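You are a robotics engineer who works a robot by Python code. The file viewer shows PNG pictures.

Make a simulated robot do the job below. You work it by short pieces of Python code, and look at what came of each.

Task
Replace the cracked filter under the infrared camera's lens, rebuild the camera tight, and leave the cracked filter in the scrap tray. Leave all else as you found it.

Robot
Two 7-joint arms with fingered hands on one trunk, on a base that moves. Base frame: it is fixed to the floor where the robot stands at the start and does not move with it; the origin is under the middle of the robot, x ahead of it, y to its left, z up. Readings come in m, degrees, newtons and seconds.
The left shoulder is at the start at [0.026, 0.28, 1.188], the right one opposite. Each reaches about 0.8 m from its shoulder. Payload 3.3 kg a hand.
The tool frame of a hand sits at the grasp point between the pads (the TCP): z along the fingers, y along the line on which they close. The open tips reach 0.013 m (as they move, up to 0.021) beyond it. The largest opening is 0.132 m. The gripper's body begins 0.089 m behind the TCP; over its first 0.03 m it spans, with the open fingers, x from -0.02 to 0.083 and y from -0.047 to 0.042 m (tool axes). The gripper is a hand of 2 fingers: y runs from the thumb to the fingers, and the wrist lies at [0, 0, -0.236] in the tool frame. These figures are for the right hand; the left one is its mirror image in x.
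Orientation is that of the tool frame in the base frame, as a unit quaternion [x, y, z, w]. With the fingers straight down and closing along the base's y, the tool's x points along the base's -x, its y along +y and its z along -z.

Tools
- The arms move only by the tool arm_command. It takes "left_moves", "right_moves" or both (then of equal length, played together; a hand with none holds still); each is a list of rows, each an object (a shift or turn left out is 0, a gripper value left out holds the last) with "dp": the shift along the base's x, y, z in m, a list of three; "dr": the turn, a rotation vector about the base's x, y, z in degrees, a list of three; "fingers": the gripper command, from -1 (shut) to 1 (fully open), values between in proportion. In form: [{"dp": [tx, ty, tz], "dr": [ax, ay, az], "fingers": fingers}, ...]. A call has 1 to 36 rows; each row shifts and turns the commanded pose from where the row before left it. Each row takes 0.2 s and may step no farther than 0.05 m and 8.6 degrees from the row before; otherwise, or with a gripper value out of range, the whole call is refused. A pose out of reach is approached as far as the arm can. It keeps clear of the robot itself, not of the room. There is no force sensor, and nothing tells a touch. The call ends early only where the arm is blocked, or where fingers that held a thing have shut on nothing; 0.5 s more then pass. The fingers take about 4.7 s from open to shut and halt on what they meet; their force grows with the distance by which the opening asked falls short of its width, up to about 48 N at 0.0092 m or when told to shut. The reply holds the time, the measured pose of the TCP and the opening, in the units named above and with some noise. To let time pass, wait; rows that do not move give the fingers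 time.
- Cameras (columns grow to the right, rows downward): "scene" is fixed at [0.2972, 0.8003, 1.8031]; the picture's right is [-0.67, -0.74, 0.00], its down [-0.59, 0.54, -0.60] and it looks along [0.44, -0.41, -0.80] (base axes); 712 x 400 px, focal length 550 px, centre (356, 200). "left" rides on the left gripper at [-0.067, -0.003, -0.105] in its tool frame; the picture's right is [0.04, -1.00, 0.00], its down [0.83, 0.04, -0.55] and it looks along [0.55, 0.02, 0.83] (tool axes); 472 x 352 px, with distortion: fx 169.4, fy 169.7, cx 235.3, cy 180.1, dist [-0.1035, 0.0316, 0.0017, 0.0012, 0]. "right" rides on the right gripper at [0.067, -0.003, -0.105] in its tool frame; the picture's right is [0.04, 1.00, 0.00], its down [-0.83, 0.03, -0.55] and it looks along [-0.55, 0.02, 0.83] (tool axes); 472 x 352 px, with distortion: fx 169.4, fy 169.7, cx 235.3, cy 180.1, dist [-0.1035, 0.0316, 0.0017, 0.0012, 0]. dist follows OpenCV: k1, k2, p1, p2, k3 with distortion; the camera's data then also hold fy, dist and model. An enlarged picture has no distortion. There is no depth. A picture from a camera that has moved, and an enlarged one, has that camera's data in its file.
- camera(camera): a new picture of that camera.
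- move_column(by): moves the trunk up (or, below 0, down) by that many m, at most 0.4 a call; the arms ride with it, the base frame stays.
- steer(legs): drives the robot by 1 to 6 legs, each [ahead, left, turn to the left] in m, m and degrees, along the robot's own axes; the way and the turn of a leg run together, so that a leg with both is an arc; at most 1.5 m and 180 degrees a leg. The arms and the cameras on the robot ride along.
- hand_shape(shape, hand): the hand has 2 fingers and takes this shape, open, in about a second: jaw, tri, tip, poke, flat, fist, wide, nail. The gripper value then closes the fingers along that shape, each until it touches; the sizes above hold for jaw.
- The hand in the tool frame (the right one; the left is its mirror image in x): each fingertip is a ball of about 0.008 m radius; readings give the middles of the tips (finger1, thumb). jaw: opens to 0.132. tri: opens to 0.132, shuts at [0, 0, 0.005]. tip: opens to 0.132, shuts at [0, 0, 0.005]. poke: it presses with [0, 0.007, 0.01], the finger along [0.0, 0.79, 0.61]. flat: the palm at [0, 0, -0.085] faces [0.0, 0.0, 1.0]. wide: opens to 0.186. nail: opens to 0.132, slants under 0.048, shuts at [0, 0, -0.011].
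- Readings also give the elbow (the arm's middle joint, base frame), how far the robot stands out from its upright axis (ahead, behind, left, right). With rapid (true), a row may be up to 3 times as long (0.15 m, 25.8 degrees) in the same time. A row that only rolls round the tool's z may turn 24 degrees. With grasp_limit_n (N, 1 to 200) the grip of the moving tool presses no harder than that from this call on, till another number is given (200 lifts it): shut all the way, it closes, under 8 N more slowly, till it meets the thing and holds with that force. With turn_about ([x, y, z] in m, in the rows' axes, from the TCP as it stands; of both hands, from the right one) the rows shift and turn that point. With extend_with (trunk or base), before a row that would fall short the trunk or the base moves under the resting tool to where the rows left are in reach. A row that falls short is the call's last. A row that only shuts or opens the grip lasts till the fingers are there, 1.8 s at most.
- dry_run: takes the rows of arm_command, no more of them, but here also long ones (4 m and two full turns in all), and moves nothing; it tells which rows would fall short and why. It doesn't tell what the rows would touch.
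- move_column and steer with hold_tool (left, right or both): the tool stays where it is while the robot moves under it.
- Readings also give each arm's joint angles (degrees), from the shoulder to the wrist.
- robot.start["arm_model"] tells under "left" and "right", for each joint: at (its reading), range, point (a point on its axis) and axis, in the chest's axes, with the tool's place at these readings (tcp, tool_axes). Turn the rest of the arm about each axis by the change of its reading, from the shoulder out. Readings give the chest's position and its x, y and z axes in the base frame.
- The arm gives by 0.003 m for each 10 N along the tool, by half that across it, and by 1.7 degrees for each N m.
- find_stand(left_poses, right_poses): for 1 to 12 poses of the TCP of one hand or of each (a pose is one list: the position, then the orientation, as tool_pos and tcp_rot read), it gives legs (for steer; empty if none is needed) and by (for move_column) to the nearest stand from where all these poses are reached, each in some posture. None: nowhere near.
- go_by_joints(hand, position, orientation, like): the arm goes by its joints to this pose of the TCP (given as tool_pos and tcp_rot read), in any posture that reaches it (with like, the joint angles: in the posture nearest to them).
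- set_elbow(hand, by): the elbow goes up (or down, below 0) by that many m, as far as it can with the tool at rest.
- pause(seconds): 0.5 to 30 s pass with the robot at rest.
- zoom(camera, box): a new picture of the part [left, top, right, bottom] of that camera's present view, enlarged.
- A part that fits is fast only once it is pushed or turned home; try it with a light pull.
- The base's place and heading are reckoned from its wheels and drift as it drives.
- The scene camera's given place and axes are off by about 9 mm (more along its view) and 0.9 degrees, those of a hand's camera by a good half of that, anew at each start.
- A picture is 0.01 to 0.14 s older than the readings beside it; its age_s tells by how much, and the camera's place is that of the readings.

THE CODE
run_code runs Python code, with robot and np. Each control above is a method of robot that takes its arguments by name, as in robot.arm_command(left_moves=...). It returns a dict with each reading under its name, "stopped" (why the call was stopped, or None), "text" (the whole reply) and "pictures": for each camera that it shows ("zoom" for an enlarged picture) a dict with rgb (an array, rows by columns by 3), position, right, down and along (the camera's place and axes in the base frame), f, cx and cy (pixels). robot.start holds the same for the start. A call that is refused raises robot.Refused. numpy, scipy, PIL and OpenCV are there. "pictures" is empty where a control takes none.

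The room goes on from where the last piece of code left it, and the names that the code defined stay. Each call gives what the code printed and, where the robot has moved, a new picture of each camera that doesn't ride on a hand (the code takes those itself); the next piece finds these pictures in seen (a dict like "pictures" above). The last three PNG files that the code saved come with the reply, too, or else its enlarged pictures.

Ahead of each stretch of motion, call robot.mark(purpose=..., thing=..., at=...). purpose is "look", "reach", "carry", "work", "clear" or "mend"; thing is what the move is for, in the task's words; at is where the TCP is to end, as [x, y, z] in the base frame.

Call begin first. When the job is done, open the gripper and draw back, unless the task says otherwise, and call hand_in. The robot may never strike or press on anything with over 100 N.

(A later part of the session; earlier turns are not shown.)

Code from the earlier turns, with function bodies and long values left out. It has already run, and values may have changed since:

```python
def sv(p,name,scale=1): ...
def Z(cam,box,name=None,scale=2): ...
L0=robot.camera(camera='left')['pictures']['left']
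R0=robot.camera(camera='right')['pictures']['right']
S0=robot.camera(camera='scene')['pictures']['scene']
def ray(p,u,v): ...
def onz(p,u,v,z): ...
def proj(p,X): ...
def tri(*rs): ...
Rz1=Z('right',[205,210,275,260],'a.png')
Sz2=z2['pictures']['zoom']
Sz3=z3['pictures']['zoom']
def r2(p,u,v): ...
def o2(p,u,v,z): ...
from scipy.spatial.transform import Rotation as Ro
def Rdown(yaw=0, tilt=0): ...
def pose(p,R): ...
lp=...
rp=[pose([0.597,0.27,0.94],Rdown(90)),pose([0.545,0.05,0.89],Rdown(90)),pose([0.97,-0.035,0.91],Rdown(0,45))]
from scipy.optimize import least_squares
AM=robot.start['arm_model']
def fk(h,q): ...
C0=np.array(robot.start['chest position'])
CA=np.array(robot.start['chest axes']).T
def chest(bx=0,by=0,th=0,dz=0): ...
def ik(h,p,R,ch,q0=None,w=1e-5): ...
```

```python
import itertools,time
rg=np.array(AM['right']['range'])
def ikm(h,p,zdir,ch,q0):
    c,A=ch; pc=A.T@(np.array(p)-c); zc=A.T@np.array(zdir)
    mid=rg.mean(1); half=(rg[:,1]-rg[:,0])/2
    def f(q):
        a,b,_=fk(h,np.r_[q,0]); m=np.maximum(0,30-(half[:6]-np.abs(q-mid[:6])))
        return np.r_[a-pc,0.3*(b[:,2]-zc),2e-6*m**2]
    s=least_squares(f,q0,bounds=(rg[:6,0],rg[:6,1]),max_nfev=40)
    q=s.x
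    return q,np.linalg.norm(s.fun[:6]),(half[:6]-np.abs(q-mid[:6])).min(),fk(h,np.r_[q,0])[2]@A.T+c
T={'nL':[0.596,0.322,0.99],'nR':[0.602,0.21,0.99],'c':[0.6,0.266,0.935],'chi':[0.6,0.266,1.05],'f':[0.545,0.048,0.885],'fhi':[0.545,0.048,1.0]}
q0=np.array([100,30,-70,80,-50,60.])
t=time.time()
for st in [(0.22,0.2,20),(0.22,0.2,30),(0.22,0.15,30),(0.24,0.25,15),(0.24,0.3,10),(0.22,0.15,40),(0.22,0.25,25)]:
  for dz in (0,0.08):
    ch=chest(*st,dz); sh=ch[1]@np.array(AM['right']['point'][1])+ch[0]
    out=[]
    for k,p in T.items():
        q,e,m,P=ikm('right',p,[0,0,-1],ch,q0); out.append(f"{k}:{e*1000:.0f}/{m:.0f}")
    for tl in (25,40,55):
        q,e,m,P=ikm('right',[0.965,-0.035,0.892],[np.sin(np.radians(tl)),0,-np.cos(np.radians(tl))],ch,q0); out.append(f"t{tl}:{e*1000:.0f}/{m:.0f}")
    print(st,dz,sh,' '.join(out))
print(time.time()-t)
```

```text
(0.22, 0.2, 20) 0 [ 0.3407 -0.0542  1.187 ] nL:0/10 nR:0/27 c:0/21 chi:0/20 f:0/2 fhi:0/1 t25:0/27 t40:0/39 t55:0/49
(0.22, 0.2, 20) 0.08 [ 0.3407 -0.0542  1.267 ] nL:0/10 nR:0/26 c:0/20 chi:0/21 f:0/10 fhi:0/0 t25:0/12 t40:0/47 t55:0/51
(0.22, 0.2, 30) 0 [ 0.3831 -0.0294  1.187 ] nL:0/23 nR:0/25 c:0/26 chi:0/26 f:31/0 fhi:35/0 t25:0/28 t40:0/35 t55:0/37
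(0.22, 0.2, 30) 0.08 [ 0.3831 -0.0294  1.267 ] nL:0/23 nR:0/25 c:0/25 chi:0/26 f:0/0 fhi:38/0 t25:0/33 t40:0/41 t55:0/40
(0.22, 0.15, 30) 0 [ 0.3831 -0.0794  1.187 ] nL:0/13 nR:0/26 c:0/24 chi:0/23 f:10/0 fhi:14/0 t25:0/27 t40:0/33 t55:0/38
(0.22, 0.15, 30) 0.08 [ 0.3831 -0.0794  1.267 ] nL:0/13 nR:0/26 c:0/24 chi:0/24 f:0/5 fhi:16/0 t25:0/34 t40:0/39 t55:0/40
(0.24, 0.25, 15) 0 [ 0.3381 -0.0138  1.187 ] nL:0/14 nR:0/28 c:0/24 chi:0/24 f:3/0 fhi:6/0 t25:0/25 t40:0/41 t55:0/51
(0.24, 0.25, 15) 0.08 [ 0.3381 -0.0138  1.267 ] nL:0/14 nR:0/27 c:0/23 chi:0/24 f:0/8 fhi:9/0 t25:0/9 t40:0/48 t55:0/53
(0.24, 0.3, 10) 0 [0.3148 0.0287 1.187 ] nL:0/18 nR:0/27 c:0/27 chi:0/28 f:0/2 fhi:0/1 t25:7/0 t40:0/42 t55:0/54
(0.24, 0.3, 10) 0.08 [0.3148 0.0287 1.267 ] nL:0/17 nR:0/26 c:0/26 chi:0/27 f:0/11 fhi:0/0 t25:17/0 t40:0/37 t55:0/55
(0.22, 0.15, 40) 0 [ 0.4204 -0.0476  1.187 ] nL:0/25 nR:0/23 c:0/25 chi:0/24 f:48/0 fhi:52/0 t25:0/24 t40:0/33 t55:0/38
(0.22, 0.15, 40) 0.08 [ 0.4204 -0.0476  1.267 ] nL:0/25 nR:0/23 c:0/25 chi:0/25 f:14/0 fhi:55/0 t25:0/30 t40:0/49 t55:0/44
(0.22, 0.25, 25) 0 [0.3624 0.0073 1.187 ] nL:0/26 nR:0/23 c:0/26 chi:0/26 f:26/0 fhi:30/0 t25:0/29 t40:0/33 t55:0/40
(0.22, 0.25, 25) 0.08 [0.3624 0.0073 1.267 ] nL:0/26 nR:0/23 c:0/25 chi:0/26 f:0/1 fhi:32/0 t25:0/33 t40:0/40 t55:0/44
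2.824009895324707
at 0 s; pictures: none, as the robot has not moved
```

```python
T['fhi']=[0.545,0.048,0.94]
res=[]
for st in itertools.product((0.12,0.15,0.18,0.21),(0.12,0.17,0.22,0.27),(15,25,35,45)):
  for dz in (0.0,0.06,0.12):
    ch=chest(*st,dz); sh=ch[1]@np.array(AM['right']['point'][1])+ch[0]
    if not 0.27<sh[0]<0.36: continue
    out=[];ms=[]
    for k,p in T.items():
        q,e,m,P=ikm('right',p,[0,0,-1],ch,q0); out.append(f"{k}:{e*1000:.0f}/{m:.0f}"); ms.append(m-e*1000)
    for tl in (25,40):
        q,e,m,P=ikm('right',[0.965,-0.035,0.892],[np.sin(np.radians(tl)),0,-np.cos(np.radians(tl))],ch,q0); out.append(f"t{tl}:{e*1000:.0f}/{m:.0f}")
    ms.append(m-e*1000)
    res.append((min(ms),st,dz,sh,' '.join(out)))
res.sort(key=lambda r:-r[0])
for r in res[:14]: print(r)
ch=chest(*res[0][1],res[0][2])
for k,p in T.items():
    q,e,m,P=ikm('right',p,[0,0,-1],ch,q0); print(k,q.round(0),P[3])
```

```text
(np.float64(12.638435480348912), (0.15, 0.12, 35), 0.12, array([ 0.3324, -0.0943,  1.307 ]), 'nL:0/13 nR:0/23 c:0/23 chi:0/22 f:0/23 fhi:0/15 t25:13/0 t40:0/39')
(np.float64(11.1384462425792), (0.21, 0.27, 15), 0.12, array([0.3081, 0.0062, 1.307 ]), 'nL:0/17 nR:0/25 c:0/25 chi:0/26 f:0/19 fhi:0/11 t25:31/0 t40:0/18')
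(np.float64(10.633453411204036), (0.15, 0.22, 25), 0.06, array([ 0.2924, -0.0227,  1.247 ]), 'nL:0/20 nR:0/22 c:0/24 chi:0/22 f:0/16 fhi:0/11 t25:29/0 t40:0/25')
(np.float64(10.286027663877684), (0.18, 0.27, 15), 0.0, array([0.2781, 0.0062, 1.187 ]), 'nL:0/16 nR:0/23 c:0/25 chi:0/23 f:0/12 fhi:0/10 t25:35/0 t40:0/22')
(np.float64(9.950062939745088), (0.12, 0.17, 35), 0.06, array([ 0.3024, -0.0443,  1.247 ]), 'nL:0/20 nR:0/21 c:0/22 chi:0/19 f:0/15 fhi:0/10 t25:21/0 t40:0/32')
(np.float64(9.688384243346984), (0.12, 0.12, 45), 0.12, array([ 0.3369, -0.0594,  1.307 ]), 'nL:0/21 nR:0/21 c:0/23 chi:0/20 f:0/18 fhi:0/10 t25:6/0 t40:0/45')
(np.float64(9.499710430127633), (0.18, 0.22, 25), 0.12, array([ 0.3224, -0.0227,  1.307 ]), 'nL:0/20 nR:0/24 c:0/25 chi:0/24 f:0/18 fhi:0/10 t25:18/0 t40:0/35')
(np.float64(9.327438360486896), (0.12, 0.12, 35), 0.06, array([ 0.3024, -0.0943,  1.247 ]), 'nL:0/9 nR:0/21 c:0/21 chi:0/17 f:0/21 fhi:0/16 t25:25/0 t40:0/30')
(np.float64(9.094253056596026), (0.15, 0.17, 35), 0.12, array([ 0.3324, -0.0443,  1.307 ]), 'nL:0/23 nR:0/23 c:0/24 chi:0/22 f:0/17 fhi:0/9 t25:9/0 t40:0/39')
(np.float64(8.907047603290875), (0.15, 0.12, 35), 0.06, array([ 0.3324, -0.0943,  1.247 ]), 'nL:0/13 nR:0/22 c:0/23 chi:0/20 f:0/14 fhi:0/9 t25:1/0 t40:0/32')
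(np.float64(8.803292066699242), (0.18, 0.17, 25), 0.12, array([ 0.3224, -0.0727,  1.307 ]), 'nL:0/9 nR:0/24 c:0/21 chi:0/22 f:0/22 fhi:0/14 t25:20/0 t40:0/32')
(np.float64(8.367773945725574), (0.15, 0.27, 25), 0.06, array([0.2924, 0.0273, 1.247 ]), 'nL:0/23 nR:0/21 c:0/23 chi:0/22 f:0/14 fhi:0/8 t25:31/0 t40:0/23')
(np.float64(8.219878183060356), (0.18, 0.17, 25), 0.06, array([ 0.3224, -0.0727,  1.247 ]), 'nL:0/9 nR:0/24 c:0/22 chi:0/21 f:0/14 fhi:0/8 t25:8/0 t40:0/45')
(np.float64(8.178149658193698), (0.15, 0.22, 25), 0.0, array([ 0.2924, -0.0227,  1.187 ]), 'nL:0/19 nR:0/21 c:0/23 chi:0/20 f:0/10 fhi:0/8 t25:23/0 t40:0/37')
nL [ 102.  -10. -127.   50.  -64.   33.] [0.5197 0.1277 1.3428]
nR [ 109.   15. -124.   91.  -61.   17.] [0.5911 0.0221 1.379 ]
c [  98.    3. -123.   69.  -61.   17.] [0.5668 0.0801 1.3234]
chi [ 116.    4. -125.   77.  -62.   31.] [0.5535 0.0658 1.4125]
f [  91.   42. -123.  121.  -61.  -17.] [ 0.6243 -0.1072  1.2896]
fhi [ 104.   43. -125.  129.  -63.  -10.] [ 0.6229 -0.1108  1.3387]
at 0 s; pictures: none, as the robot has not moved
```

```python
robot.mark(purpose='reach',thing='infrared camera',at=[0.38,0.326,1.12])
r=robot.steer(legs=[[0.192,0.112,33]]); print(r['text'])
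r=robot.move_column(by=0.08); print(r['text'])
p=robot.camera(camera='right')['pictures']['right']; sv(p,'a.png',3)
```

```text
clock: 2.4
left_tool_pos: [0.1842, 0.7406, 1.124]
left_tcp_rot: [-0.308, 0.951, -0.003, -0.002]
left_gripper_width: 0.1318
left_shape: jaw
left_fingertips: [[-0.0001, 0.0738, 0.0052], [0.0, -0.0755, 0.0049]]
left_joint angles: [-19.9, 146.5, 21.5, 87.2, -79.3, 51.5, -155.3]
left_elbow: [0.0116, 0.5985, 1.4091]
right_tool_pos: [0.3713, 0.3427, 1.0409]
right_tcp_rot: [-0.307, 0.952, -0.002, -0.001]
right_gripper_width: 0.1321
right_shape: jaw
right_fingertips: [[-0.0001, 0.0739, 0.0049], [-0.0005, -0.0741, 0.0053]]
right_joint angles: [125.0, -10.9, -88.2, 91.6, -83.7, 32.5, 104.9]
right_elbow: [0.4741, 0.1548, 1.3412]
trunk travel left (down, up): [-0.469, 0.292]
robot x, y, heading: [0.1478, 0.1691, 35.9]
stands out: [0.457, 0.3, 0.529, 0.338]
chest position: [0.1555, 0.1748, 1.1865]
chest axes: [[0.8109, 0.5844, -0.0312], [-0.5848, 0.8112, -0.0023], [0.0239, 0.0201, 0.9995]]
clock: 3.9
left_tool_pos: [0.1846, 0.7397, 1.2044]
left_tcp_rot: [-0.307, 0.952, -0.002, -0.002]
left_gripper_width: 0.1318
left_shape: jaw
left_fingertips: [[-0.0001, 0.0738, 0.0052], [0.0, -0.0755, 0.0049]]
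left_joint angles: [-22.1, 146.5, 22.6, 85.8, -80.3, 51.2, -156.2]
left_elbow: [0.0124, 0.5991, 1.4863]
right_tool_pos: [0.3717, 0.343, 1.1202]
right_tcp_rot: [-0.307, 0.952, -0.002, -0.001]
right_gripper_width: 0.1321
right_shape: jaw
right_fingertips: [[-0.0001, 0.0739, 0.0049], [-0.0005, -0.0741, 0.0053]]
right_joint angles: [124.1, -11.0, -89.1, 90.9, -83.2, 32.7, 104.1]
right_elbow: [0.4748, 0.156, 1.4236]
trunk travel left (down, up): [-0.549, 0.212]
robot x, y, heading: [0.1477, 0.1688, 35.9]
stands out: [0.457, 0.3, 0.529, 0.339]
chest position: [0.1529, 0.1708, 1.267]
chest axes: [[0.8113, 0.5844, -0.0141], [-0.5845, 0.8114, -0.0021], [0.0103, 0.01, 0.9999]]
at 4 s; pictures: scene, a.png
```

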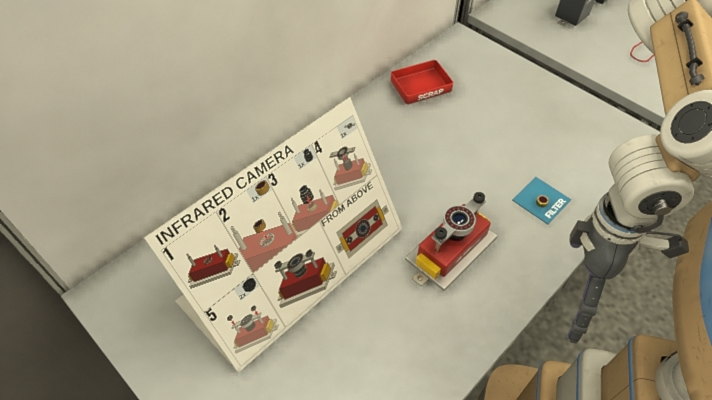

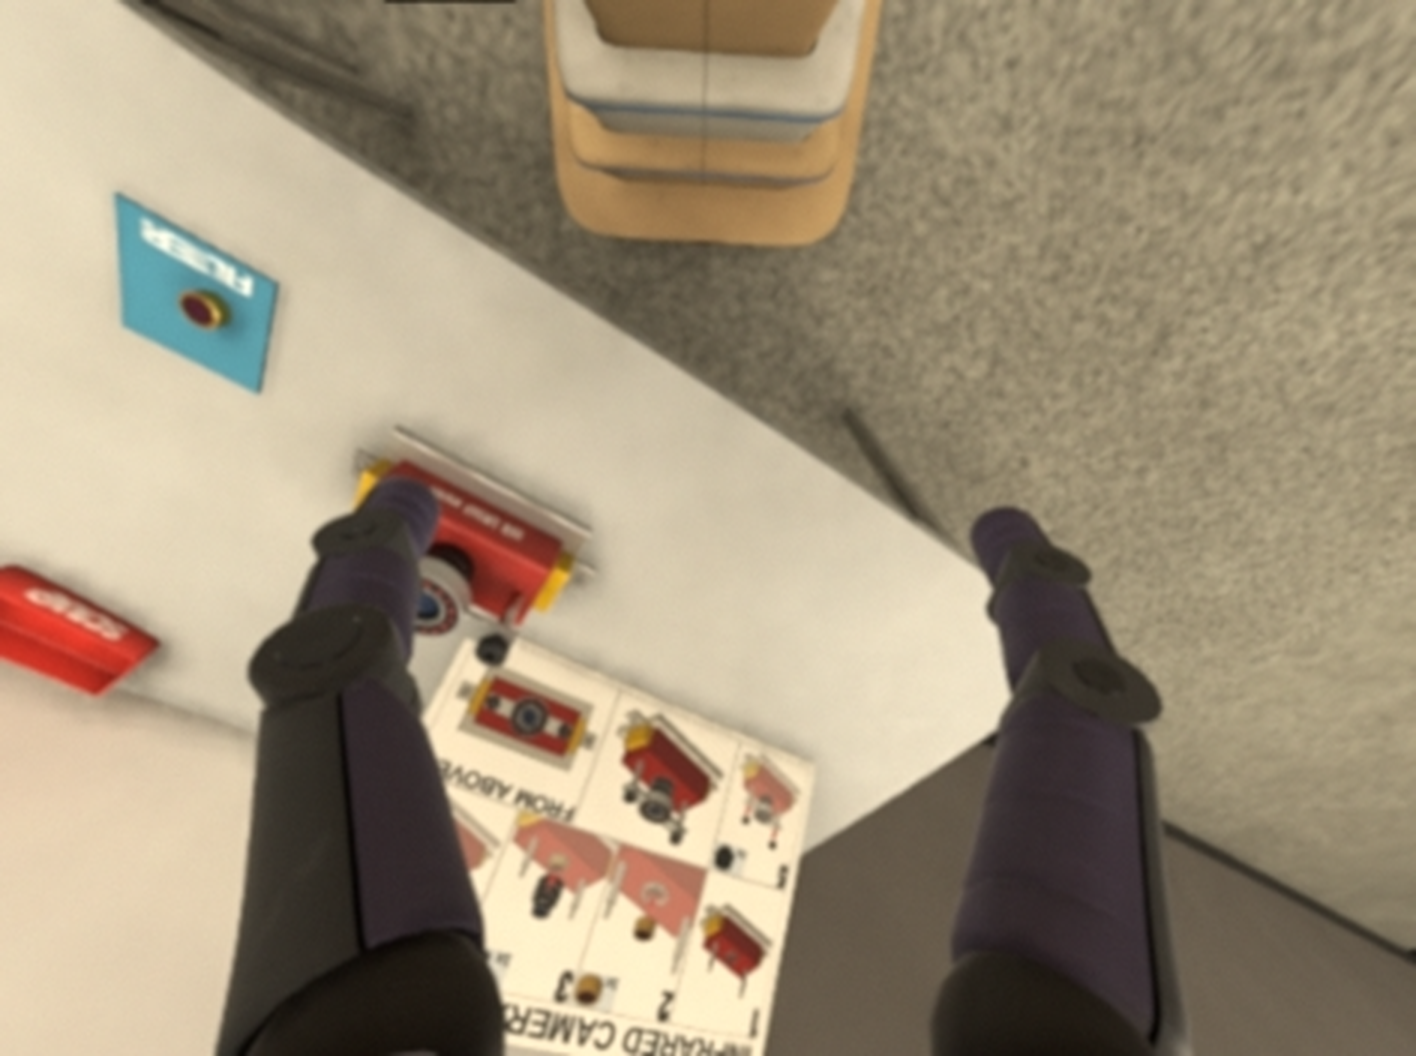

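```python
def look(cam='right'):
    r=robot.camera(camera=cam); return r,r['pictures'][cam]
for i in range(5):
    r,p=look(); print(r['right_tool_pos'],r['right_tcp_rot'],p['position'],p['right'],p['along'],r['clock'])
def ZA(cam,X,half,name=None,scale=2):
    r,p=look(cam); u,v=proj(p,X); d=(np.array(X)-p['position'])@p['along']
    H,W=p['rgb'].shape[:2]
    hh=max(half*p['f']/d,4); hw=hh*W/H
    box=[max(0,u-hw),max(0,v-hh),min(W,u+hw),min(H,v+hh)]
    z=Z(cam,[float(round(b)) for b in box],name,scale); z['r']={k:v for k,v in r.items() if k!='pictures'}
    return z
A1=ZA('right',[0.59,0.30,0.94],0.08,'a.png',3)
A2=ZA('right',[0.55,0.04,0.885],0.06,'b.png',3)
A3=ZA('scene',[0.372,0.343,1.12],0.08,'c.png',2)
```

```text
Traceback (most recent call last):
  File "code12", line 4, in <module>
    r,p=look(); print(r['right_tool_pos'],r['right_tcp_rot'],p['position'],p['right'],p['along'],r['clock'])
                      ~^^^^^^^^^^^^^^^^^^
KeyError: 'right_tool_pos'
at 4 s; pictures: none, as the robot has not moved
```

```python
for i in range(5):
    r,p=look(); print(p['position'],p['right'],p['along'])
print(r.keys(),r['text'])
def ZA(cam,X,half,name=None,scale=2):
    r,p=look(cam); u,v=proj(p,X); d=(np.array(X)-p['position'])@p['along']
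    H,W=p['rgb'].shape[:2]
    hh=max(half*p['f']/d,4); hw=hh*W/H
    box=[max(0,u-hw),max(0,v-hh),min(W,u+hw),min(H,v+hh)]
    return Z(cam,[int(round(b)) for b in box],name,scale)
A1=ZA('right',[0.59,0.30,0.94],0.08,'a.png',3)
A2=ZA('right',[0.55,0.04,0.885],0.06,'b.png',3)
A3=ZA('scene',[0.372,0.343,1.12],0.08,'c.png',2)
for p in (A1,A2,A3): print({k:(v if k!='rgb' else v.shape) for k,v in p.items()})
```

```text
[0.3199 0.3019 1.2261] [-0.6163  0.7875 -0.0024] [ 0.4346  0.3376 -0.835 ]
[0.3199 0.3019 1.2261] [-0.6163  0.7875 -0.0024] [ 0.4346  0.3376 -0.835 ]
[0.3199 0.3019 1.2261] [-0.6163  0.7875 -0.0024] [ 0.4346  0.3376 -0.835 ]
[0.3199 0.3019 1.2261] [-0.6163  0.7875 -0.0024] [ 0.4346  0.3376 -0.835 ]
[0.3199 0.3019 1.2261] [-0.6163  0.7875 -0.0024] [ 0.4346  0.3376 -0.835 ]
dict_keys(['stopped', 'text', 'taken', 'pictures']) taken
{'position': array([0.3199, 0.3019, 1.2261]), 'right': array([-0.6163,  0.7875, -0.0024]), 'down': array([0.6567, 0.5157, 0.5503]), 'along': array([ 0.4346,  0.3376, -0.835 ]), 'f': 717.4, 'cx': 583.5, 'cy': 136.2, 'age_s': 0.034, 'rgb': (351, 472, 3)}
{'position': array([0.3199, 0.3019, 1.2261]), 'right': array([-0.6163,  0.7875, -0.0024]), 'down': array([0.6567, 0.5157, 0.5503]), 'along': array([ 0.4346,  0.3376, -0.835 ]), 'f': 783.7, 'cx': 1138.5, 'cy': 625.0, 'age_s': 0.034, 'rgb': (351, 472, 3)}
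{'position': array([0.2973, 0.8003, 1.8031]), 'right': array([-0.6744, -0.7384,  0.    ]), 'down': array([-0.5904,  0.5393, -0.6005]), 'along': array([ 0.4434, -0.405 , -0.7996]), 'f': 1908.5, 'cx': -361.2, 'cy': -97.0, 'age_s': 0.024, 'rgb': (400, 712, 3)}
at 4 s; pictures: a.png, b.png, c.png
```

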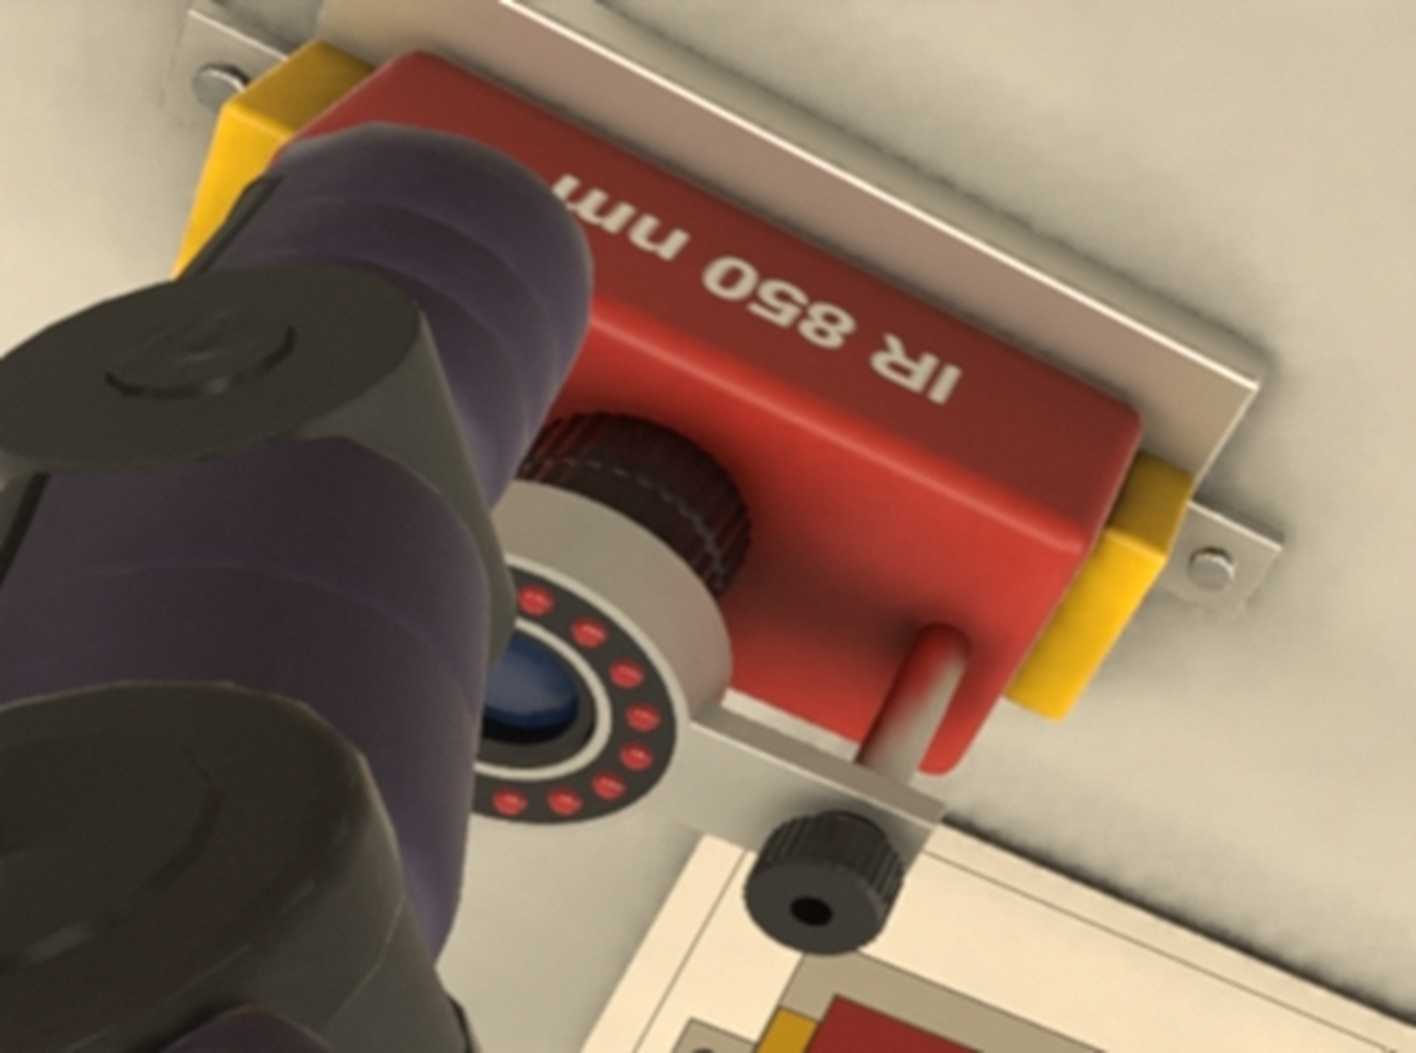

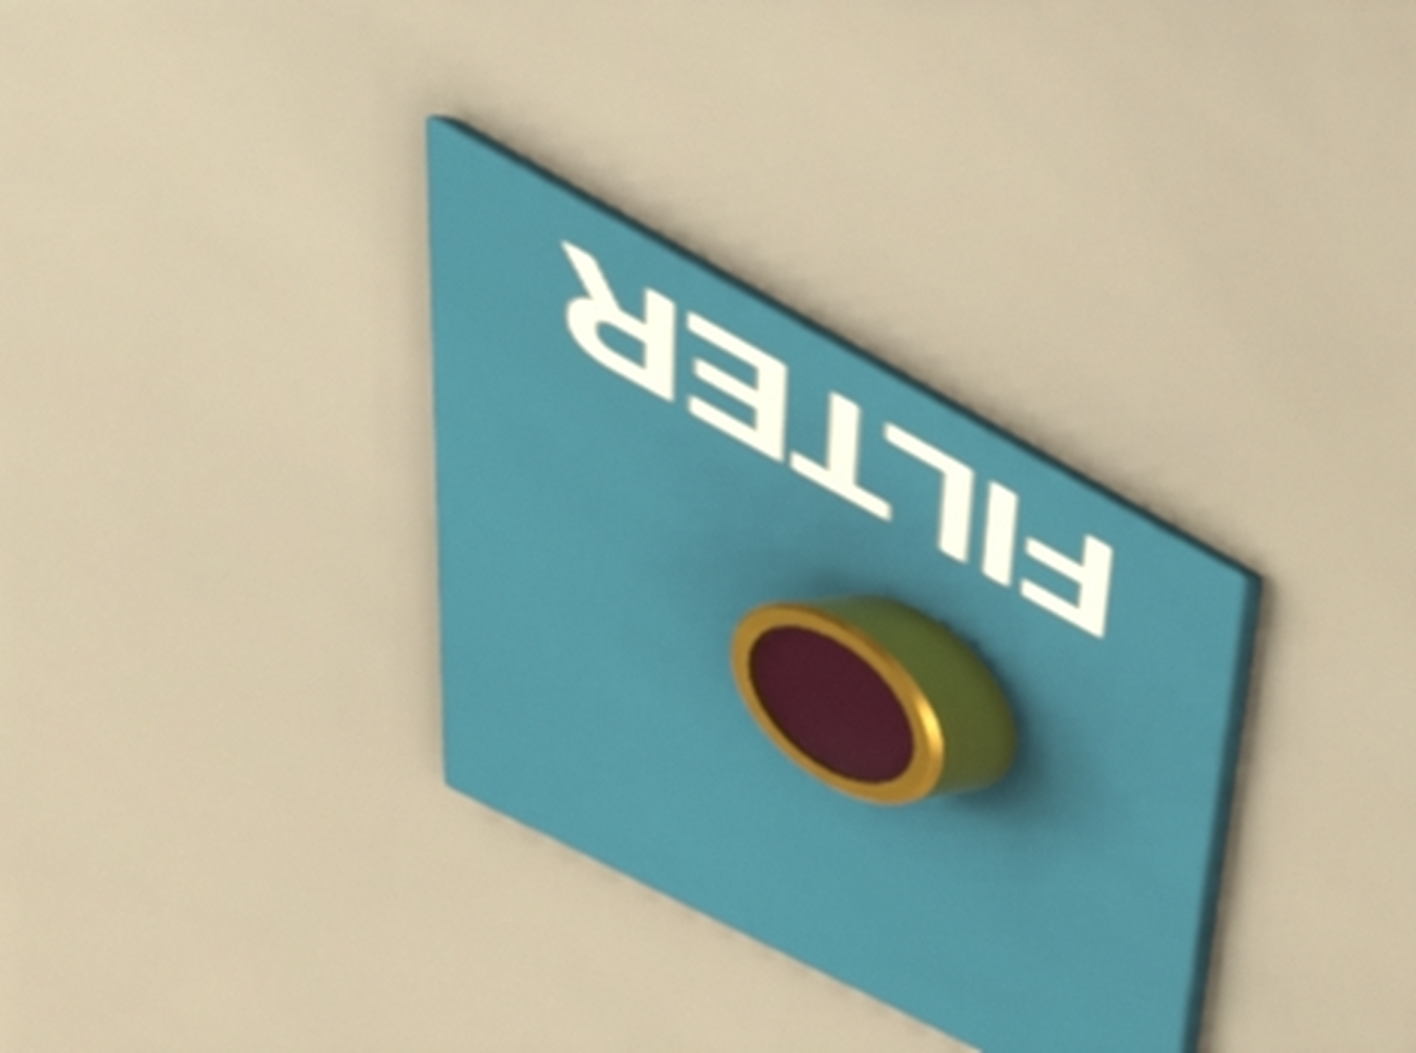

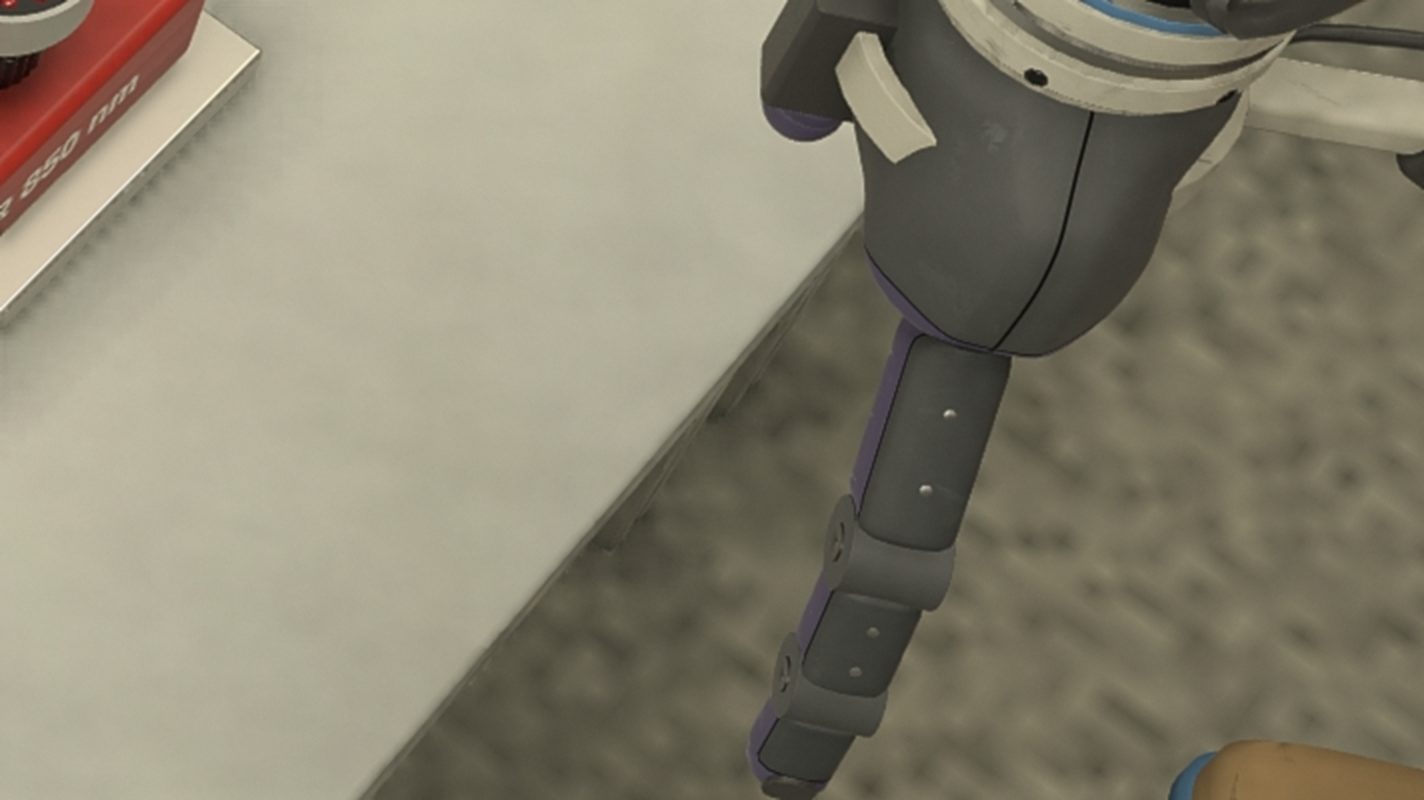

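```python
CH=(np.array([0.1529,0.1708,1.267]),np.array([[0.8113,0.5844,-0.0141],[-0.5845,0.8114,-0.0021],[0.0103,0.01,0.9999]]).T)
qn=[124.1,-11.0,-89.1,90.9,-83.2,32.7,104.1]
print(tri(ray(A1,811/3,910/3),r2(Sz2,620,343)))
print(tri(ray(A2,833/3,704/3),r2(Sz3,746,396)),tri(ray(A2,833/3,704/3),r2(Rz1,523,399)))
T2=dict(T); T2.update(p1=[0.50,0.30,0.89],p2=[0.50,0.20,0.89],p3=[0.68,0.12,0.89],p4=[0.7,0.0,0.89],p5=[0.62,0.12,0.89])
for k,p in T2.items():
    q,e,P=ik('right',p,Rdown(0),CH,qn); print(k,q.round(0),round(e,4),P[3])
    q,e,m,P=ikm('right',p,[0,0,-1],CH,q0); q,e,P=ik('right',p,Rdown(0),CH,np.r_[q,60]); print('   ',q.round(0),round(e,4),P[3])
print(robot.dry_run(right_moves=[{'dp':[0.224,-0.02,-0.09],'dr':[0,0,-140]}])['text'])
```

```text
(array([0.5867, 0.3362, 1.0081]), [0.0017661068273030895, 0.001766106827303079])
(array([0.5289, 0.0911, 0.9346]), [0.00344330637174503, 0.003443306371744886]) (array([0.5736, 0.0487, 0.8729]), [0.003074769259256146, 0.003074769259256038])
nL [ 105.    4. -112.   69.  -75.   21.  100.] 0.0 [0.5609 0.1213 1.3295]
    [ 107.    4. -117.   70.  -71.   24.  102.] 0.0 [0.5582 0.1217 1.3381]
nR [ 106.   28. -108.  101.  -78.   12.  107.] 0.0 [0.6105 0.0103 1.3317]
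    [ 113.   26. -119.  102.  -67.   16.  110.] 0.0 [0.6014 0.0152 1.3597]
c [  99.   16. -112.   84.  -71.   10.  104.] 0.0 [0.596  0.0717 1.2985]
    [ 101.   16. -116.   85.  -68.   12.  106.] 0.0 [0.5937 0.0738 1.3078]
chi [ 112.   17. -106.   86.  -82.   22.  103.] 0.0 [0.5835 0.0609 1.3672]
    [ 119.   15. -118.   89.  -70.   28.  108.] 0.0 [0.5708 0.0612 1.3945]
f [  94.   56. -118.  132.  -69.  -15.  109.] 0.0 [ 0.614  -0.1242  1.2645]
    [  98.   54. -125.  132.  -65.  -15.  109.] 0.0 [ 0.6155 -0.1178  1.2773]
fhi [ 103.   58. -113.  139.  -77.   -5.  115.] 0.0 [ 0.6098 -0.1345  1.294 ]
    [ 114.   54. -129.  139.  -67.   -5.  115.] 0.0 [ 0.608  -0.1237  1.3265]
p1 [  92.    5. -111.   90.  -70.    2.  121.] 0.0 [0.5671 0.1241 1.2655]
    [  93.    4. -112.   90.  -69.    2.  121.] 0.0 [0.5665 0.1249 1.2685]
p2 [  92.   22. -111.  116.  -70.   -7.  128.] 0.0 [0.6075 0.0472 1.2661]
    [  96.   20. -117.  116.  -65.   -6.  129.] 0.0 [0.6048 0.0537 1.2827]
p3 [  97.   42. -119.   91.  -65.    4.   84.] 0.0 [ 0.6236 -0.0548  1.2784]
    [  97.   42. -120.   91.  -64.    4.   85.] 0.0 [ 0.6235 -0.0541  1.2802]
p4 [ 100.   62. -122.   96.  -66.    2.   69.] 0.0 [ 0.6034 -0.1559  1.278 ]
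    [ 101.   62. -124.   96.  -65.    2.   69.] 0.0 [ 0.6037 -0.1549  1.2805]
p5 [  96.   44. -116.  107.  -67.   -3.   98.] 0.0 [ 0.6234 -0.0635  1.2756]
    [  98.   43. -120.  107.  -65.   -2.   98.] 0.0 [ 0.6232 -0.0603  1.283 ]
right hand would fall short: row 1 (row 1: joint 5, 7 at its end (1 is at the shoulder); short by 0.075 m and 44.0 degrees; another posture of the arm reaches the last pose; with extend_with the robot looks for a place from which the rows are in reach)
right fingertips at the last pose, as now bent (base frame): [[0.667, 0.302, 1.028], [0.524, 0.339, 1.028]]
at 4 s; pictures: scene
```

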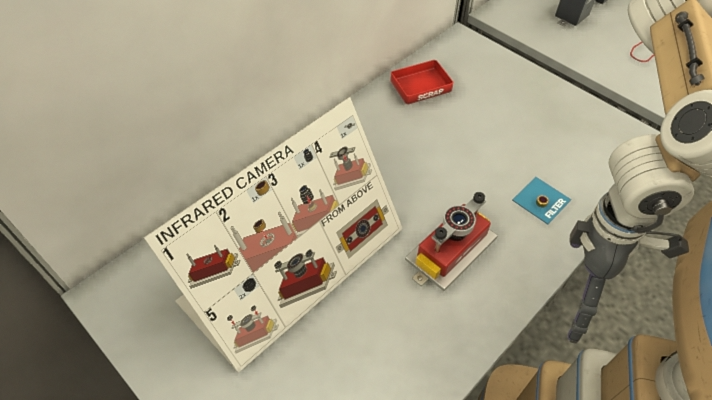

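```python
from scipy.spatial.transform import Slerp
# camera-in-tool (nominal) from the readings, to get the tool's orientation finer than the quaternion
CMD={'p':np.array([0.3717,0.343,1.1202]),'R':Ro.from_quat([-0.307,0.952,-0.002,-0.001]),'w':0.132}
LOG=[]
def fw(w): return float(np.clip(w/0.132*2-1,-1,1))
def yawof(R):
    x=R.apply([-1,0,0]); return np.degrees(np.arctan2(x[1],x[0]))
def rep(r):
    global LAST; LAST=r
    R=Ro.from_quat(r['right_tcp_rot'])
    print('t',r['clock'],'pos',np.array(r['right_tool_pos']),'err mm',((np.array(r['right_tool_pos'])-CMD['p'])*1000).round(1),'rot err',(R*CMD['R'].inv()).as_rotvec(degrees=True).round(2),'yaw %.1f'%yawof(R),'w',r['right_gripper_width'],'\n  q',r['right_joint angles'],'tips',r['right_fingertips'],'stopped',r['stopped'])
def send(rows,**kw):
    r=robot.arm_command(right_moves=rows,**kw)
    for w in rows:
        CMD['p']=CMD['p']+np.array(w.get('dp',[0,0,0])); CMD['R']=Ro.from_rotvec(w.get('dr',[0,0,0]),degrees=True)*CMD['R']
        if 'fingers' in w: CMD['w']=(w['fingers']+1)/2*0.132
    LOG.append({k:v for k,v in r.items() if k!='pictures'}); rep(r); return r
def path(pts,dyaw=0,w=None,R=None,v=0.035,n=None,rs=8.0,rwin=(0,1),rad=0.02):
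    """rows through the points with rounded corners; turn about z by dyaw (or to R) on the way"""
    P=[CMD['p']]+[np.array(p,float) for p in pts]
    D=[P[0]]
    for i in range(1,len(P)-1):
        a,b,c=P[i-1],P[i],P[i+1]; la,lc=np.linalg.norm(a-b),np.linalg.norm(c-b); k=min(rad,la*0.45,lc*0.45)
        s,e=b+(a-b)/la*k,b+(c-b)/lc*k
        for t in np.linspace(0,1,8): D.append((1-t)**2*s+2*t*(1-t)*b+t*t*e)
    D.append(P[-1]); D=np.array(D); S=np.r_[0,np.cumsum(np.linalg.norm(np.diff(D,axis=0),axis=1))]+np.arange(len(D))*1e-9
    Rz=Ro.from_euler('z',dyaw,degrees=True)
    rest=np.zeros(3) if R is None else (R*(Rz*CMD['R']).inv()).as_rotvec(degrees=True)
    N=n or 1
    while True:
        t=np.linspace(0,1,N+1); s=0.5*t+0.5*(3*t*t-2*t**3)
        X=np.stack([np.interp(s*S[-1],S,D[:,k]) for k in range(3)],1)
        u=np.clip((s-rwin[0])/(rwin[1]-rwin[0]),0,1)
        Rs=[Ro.from_rotvec(rest*a,degrees=True)*Ro.from_euler('z',dyaw*a,degrees=True) for a in u]
        dr=np.array([(Rs[i+1]*Rs[i].inv()).as_rotvec(degrees=True) for i in range(N)]); dp=np.diff(X,axis=0)
        if np.linalg.norm(dp,axis=1).max()<=v and np.linalg.norm(dr,axis=1).max()<=rs: break
        N+=1
    rows=[{'dp':dp[i].tolist(),'dr':dr[i].tolist()} for i in range(N)]
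    if w is not None:
        for x in rows: x['fingers']=fw(w)
    return rows
robot.mark(purpose='reach',thing='thumb nut',at=[0.59,0.33,1.0])
r=send(path([[0.50,0.285,1.085]],R=Rdown(-10),w=0.09))
sv(look()[1],'a.png',3)
B1=ZA('right',[0.59,0.275,0.97],0.07,'b.png',3)
B2=ZA('right',[0.55,0.05,0.885],0.07,'c.png',3)
```

```text
t 6.7 pos [0.5004 0.2828 1.0868] err mm [ 0.4 -2.2  1.8] rot err [ 0.1  -0.12  0.02] yaw -10.0 w 0.088 
  q [125.9, 9.8, -108.1, 103.5, -70.2, 30.8, 139.3] tips [[-0.0003, 0.0532, 0.0052], [0.0001, -0.0522, 0.0054]] stopped None
at 7 s; pictures: scene, a.png, b.png, c.png
```

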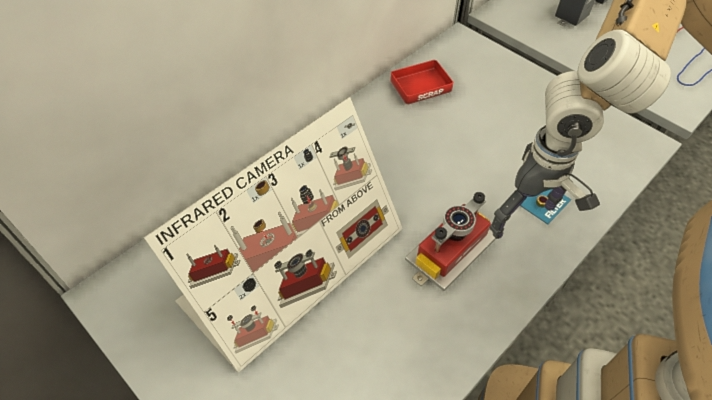

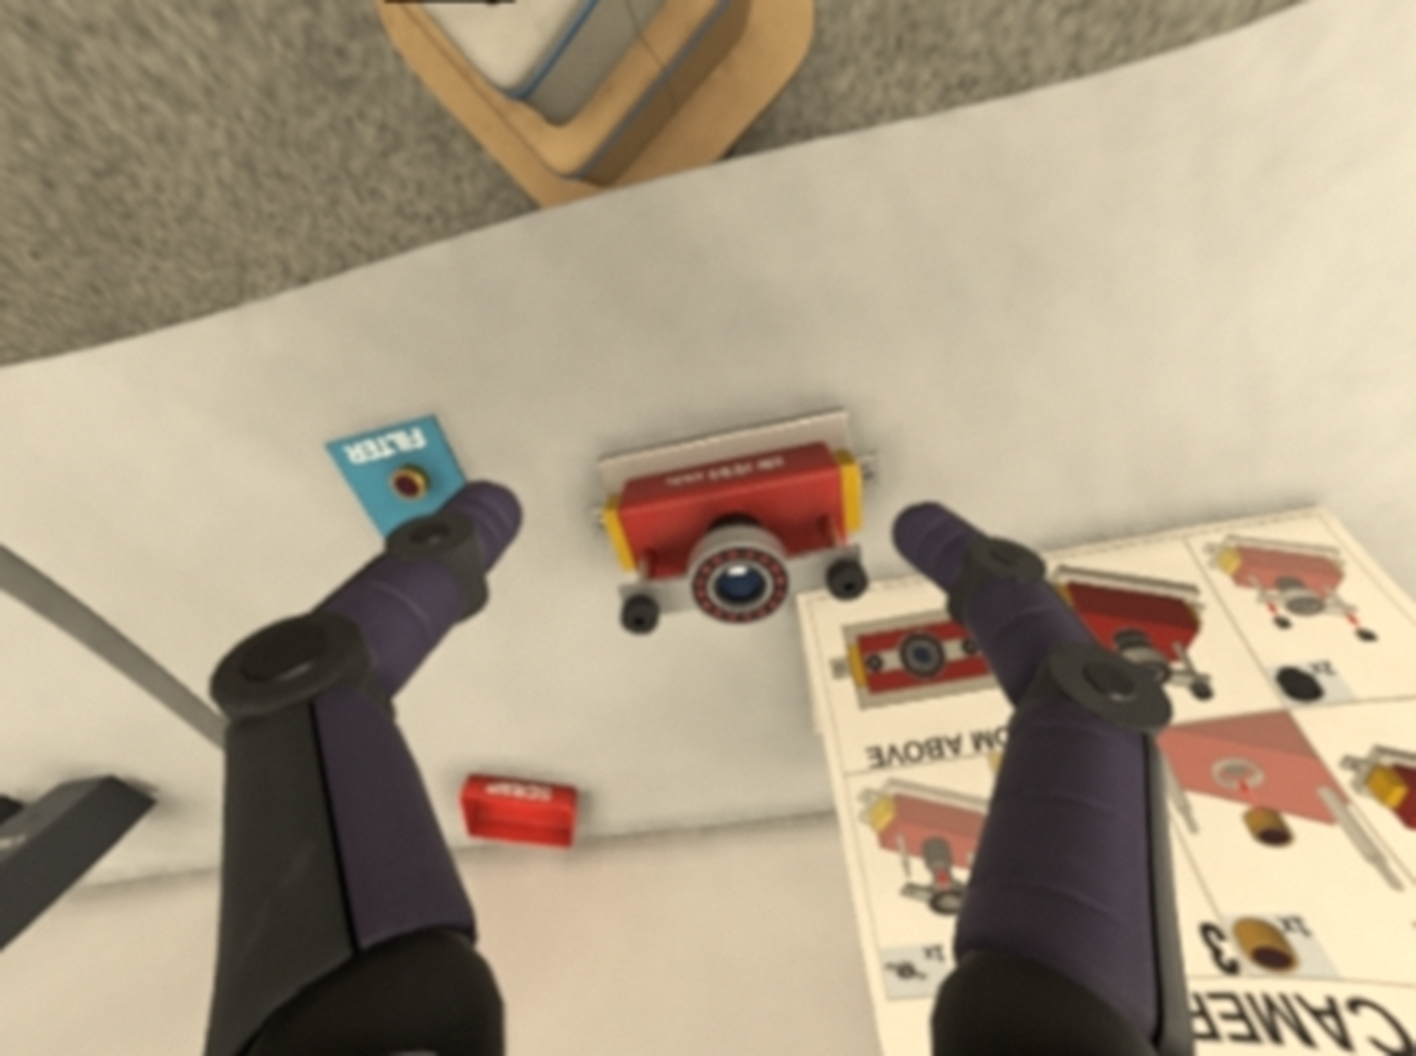

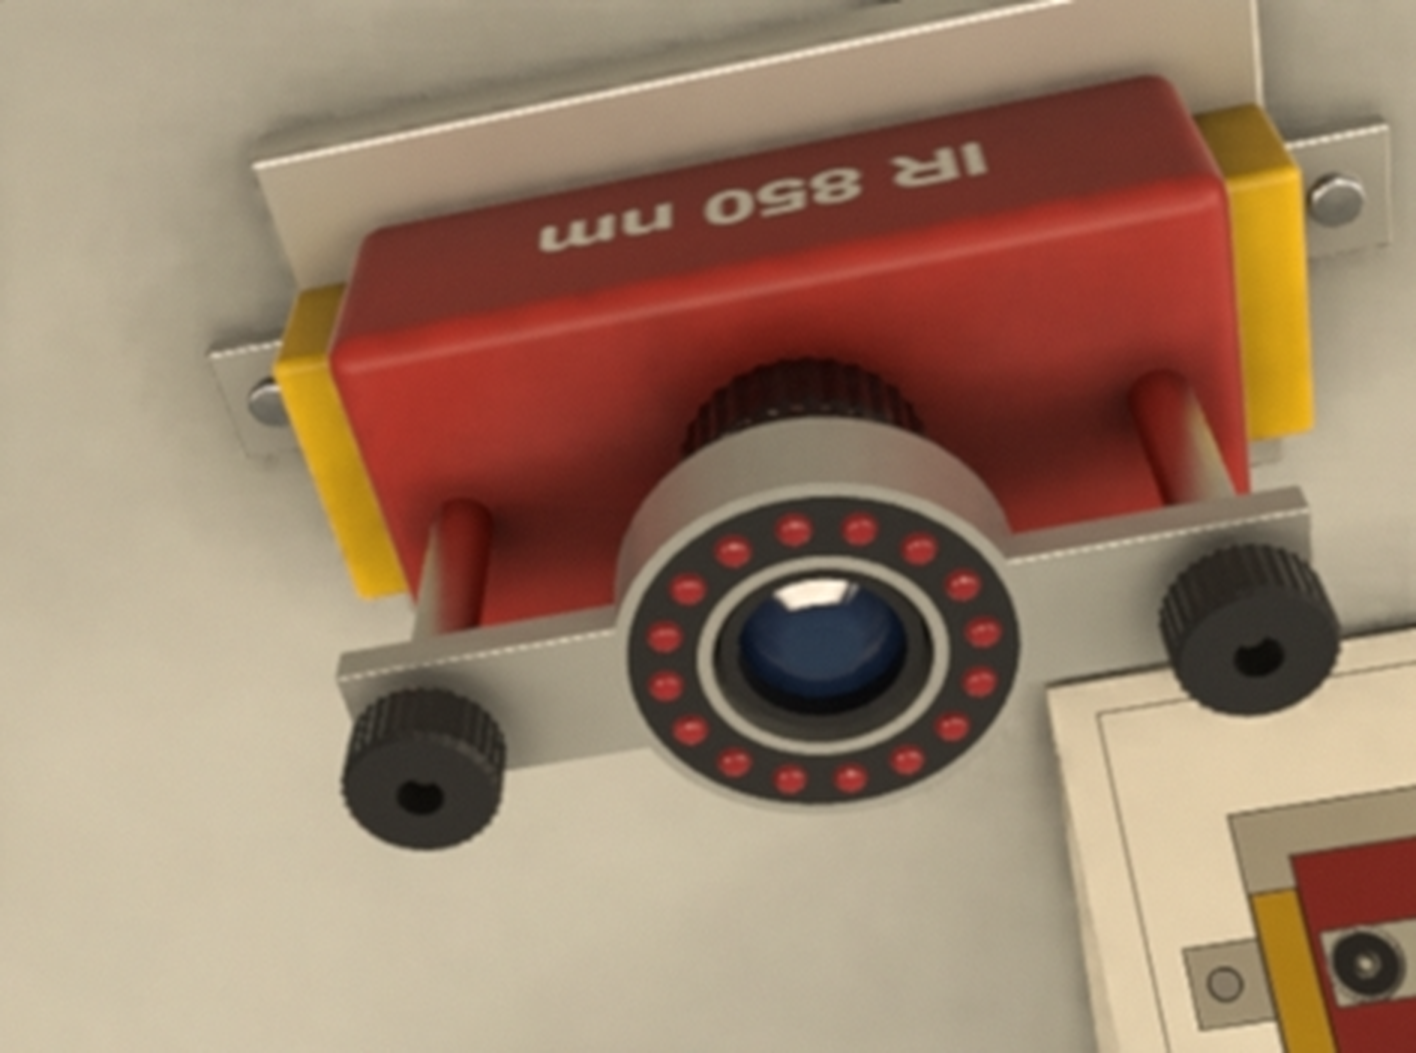

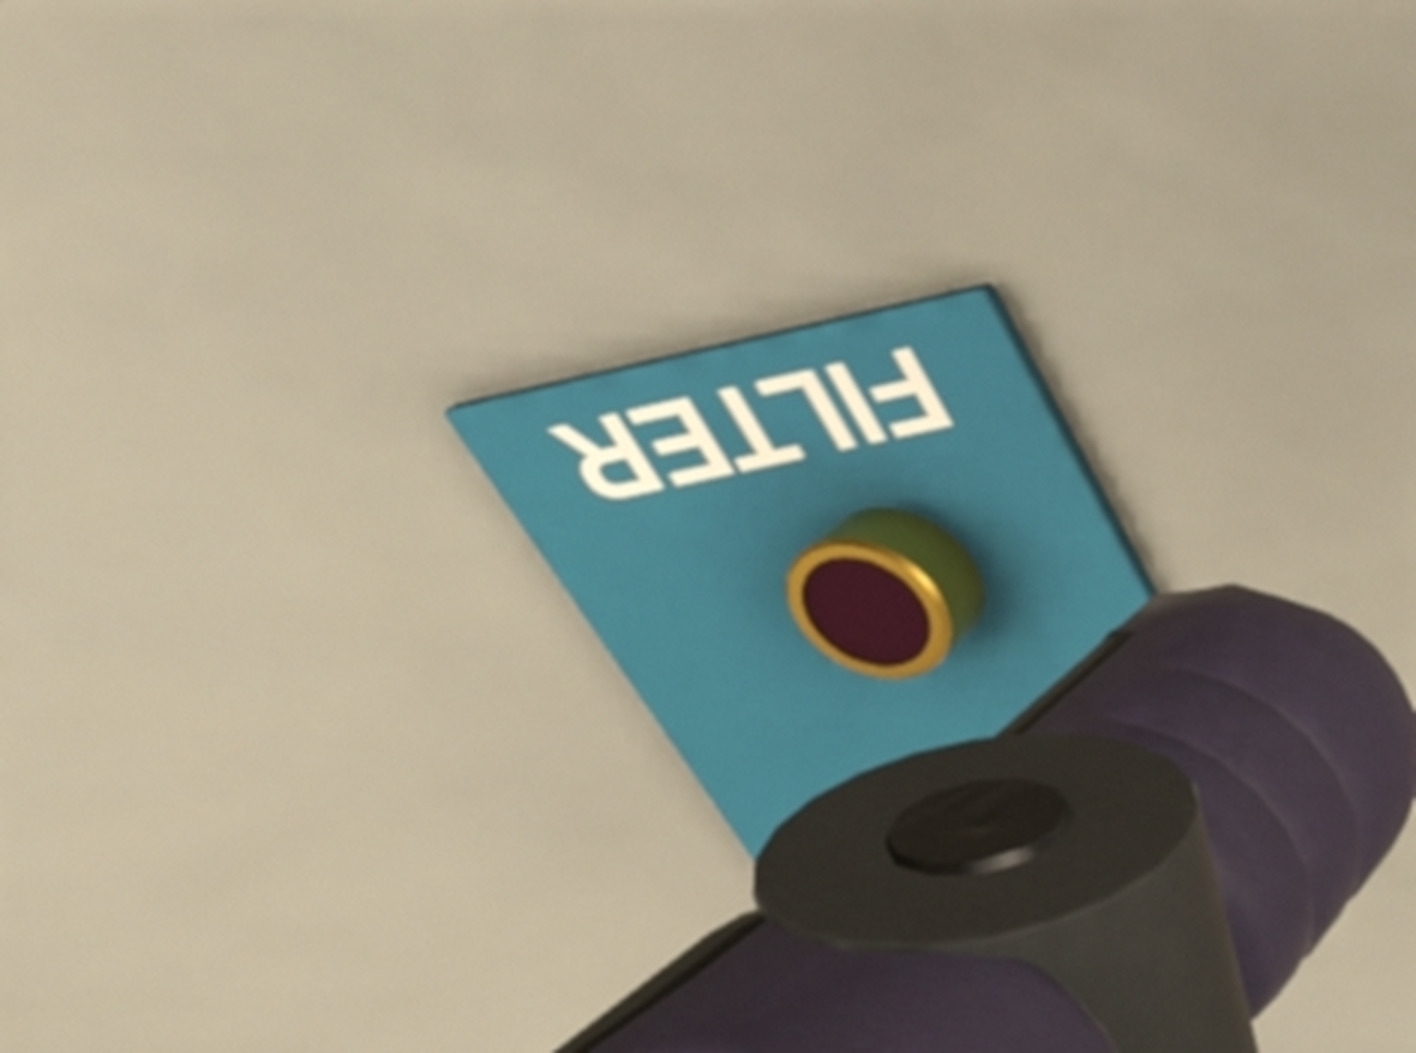

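```python
def r3(p,u,v): return ray(p,u/3,v/3)
print('nutL',tri(r3(A1,811,910),r3(B1,1260,658)))
print('screwL',tri(r3(A1,1211,571),r3(B1,1338,203)))
print('tabcorner',tri(r3(A1,1281,545),r3(B1,1387,126)))
print('tabcornerR',tri(r3(A1,190,11),r3(B1,209,354)))
print('filt',tri(r3(A2,833,704),r3(B2,867,611)))
print('matF',tri(r3(A2,1249,575),r3(B2,988,288)))
print('matR',tri(r3(A2,428,120),r3(B2,446,411)))
B3=ZA('right',[0.97,-0.035,0.89],0.09,'a.png',3)
B4=Z('right',[262,170,322,262],'b.png',3)
BS=ZA('scene',[0.5,0.283,1.12],0.07,'c.png',2)
```

```text
nutL (array([0.5974, 0.3403, 0.9985]), [0.001794731035507041, 0.001794731035506874])
screwL (array([0.5978, 0.3812, 0.8822]), [0.0016333852673093275, 0.0016333852673094658])
tabcorner (array([0.5865, 0.3899, 0.8782]), [0.0016335312160426793, 0.001633531216042449])
tabcornerR (array([0.6088, 0.1788, 0.8703]), [0.001813882363161035, 0.001813882363161023])
filt (array([0.567 , 0.0559, 0.8766]), [0.0013676676227038324, 0.0013676676227037299])
matF (array([0.5234, 0.089 , 0.8632]), [0.0016448891946001405, 0.0016448891946000688])
matR (array([ 0.5305, -0.0007,  0.8653]), [0.001257395308811062, 0.001257395308811027])
at 7 s; pictures: a.png, b.png, c.png
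```

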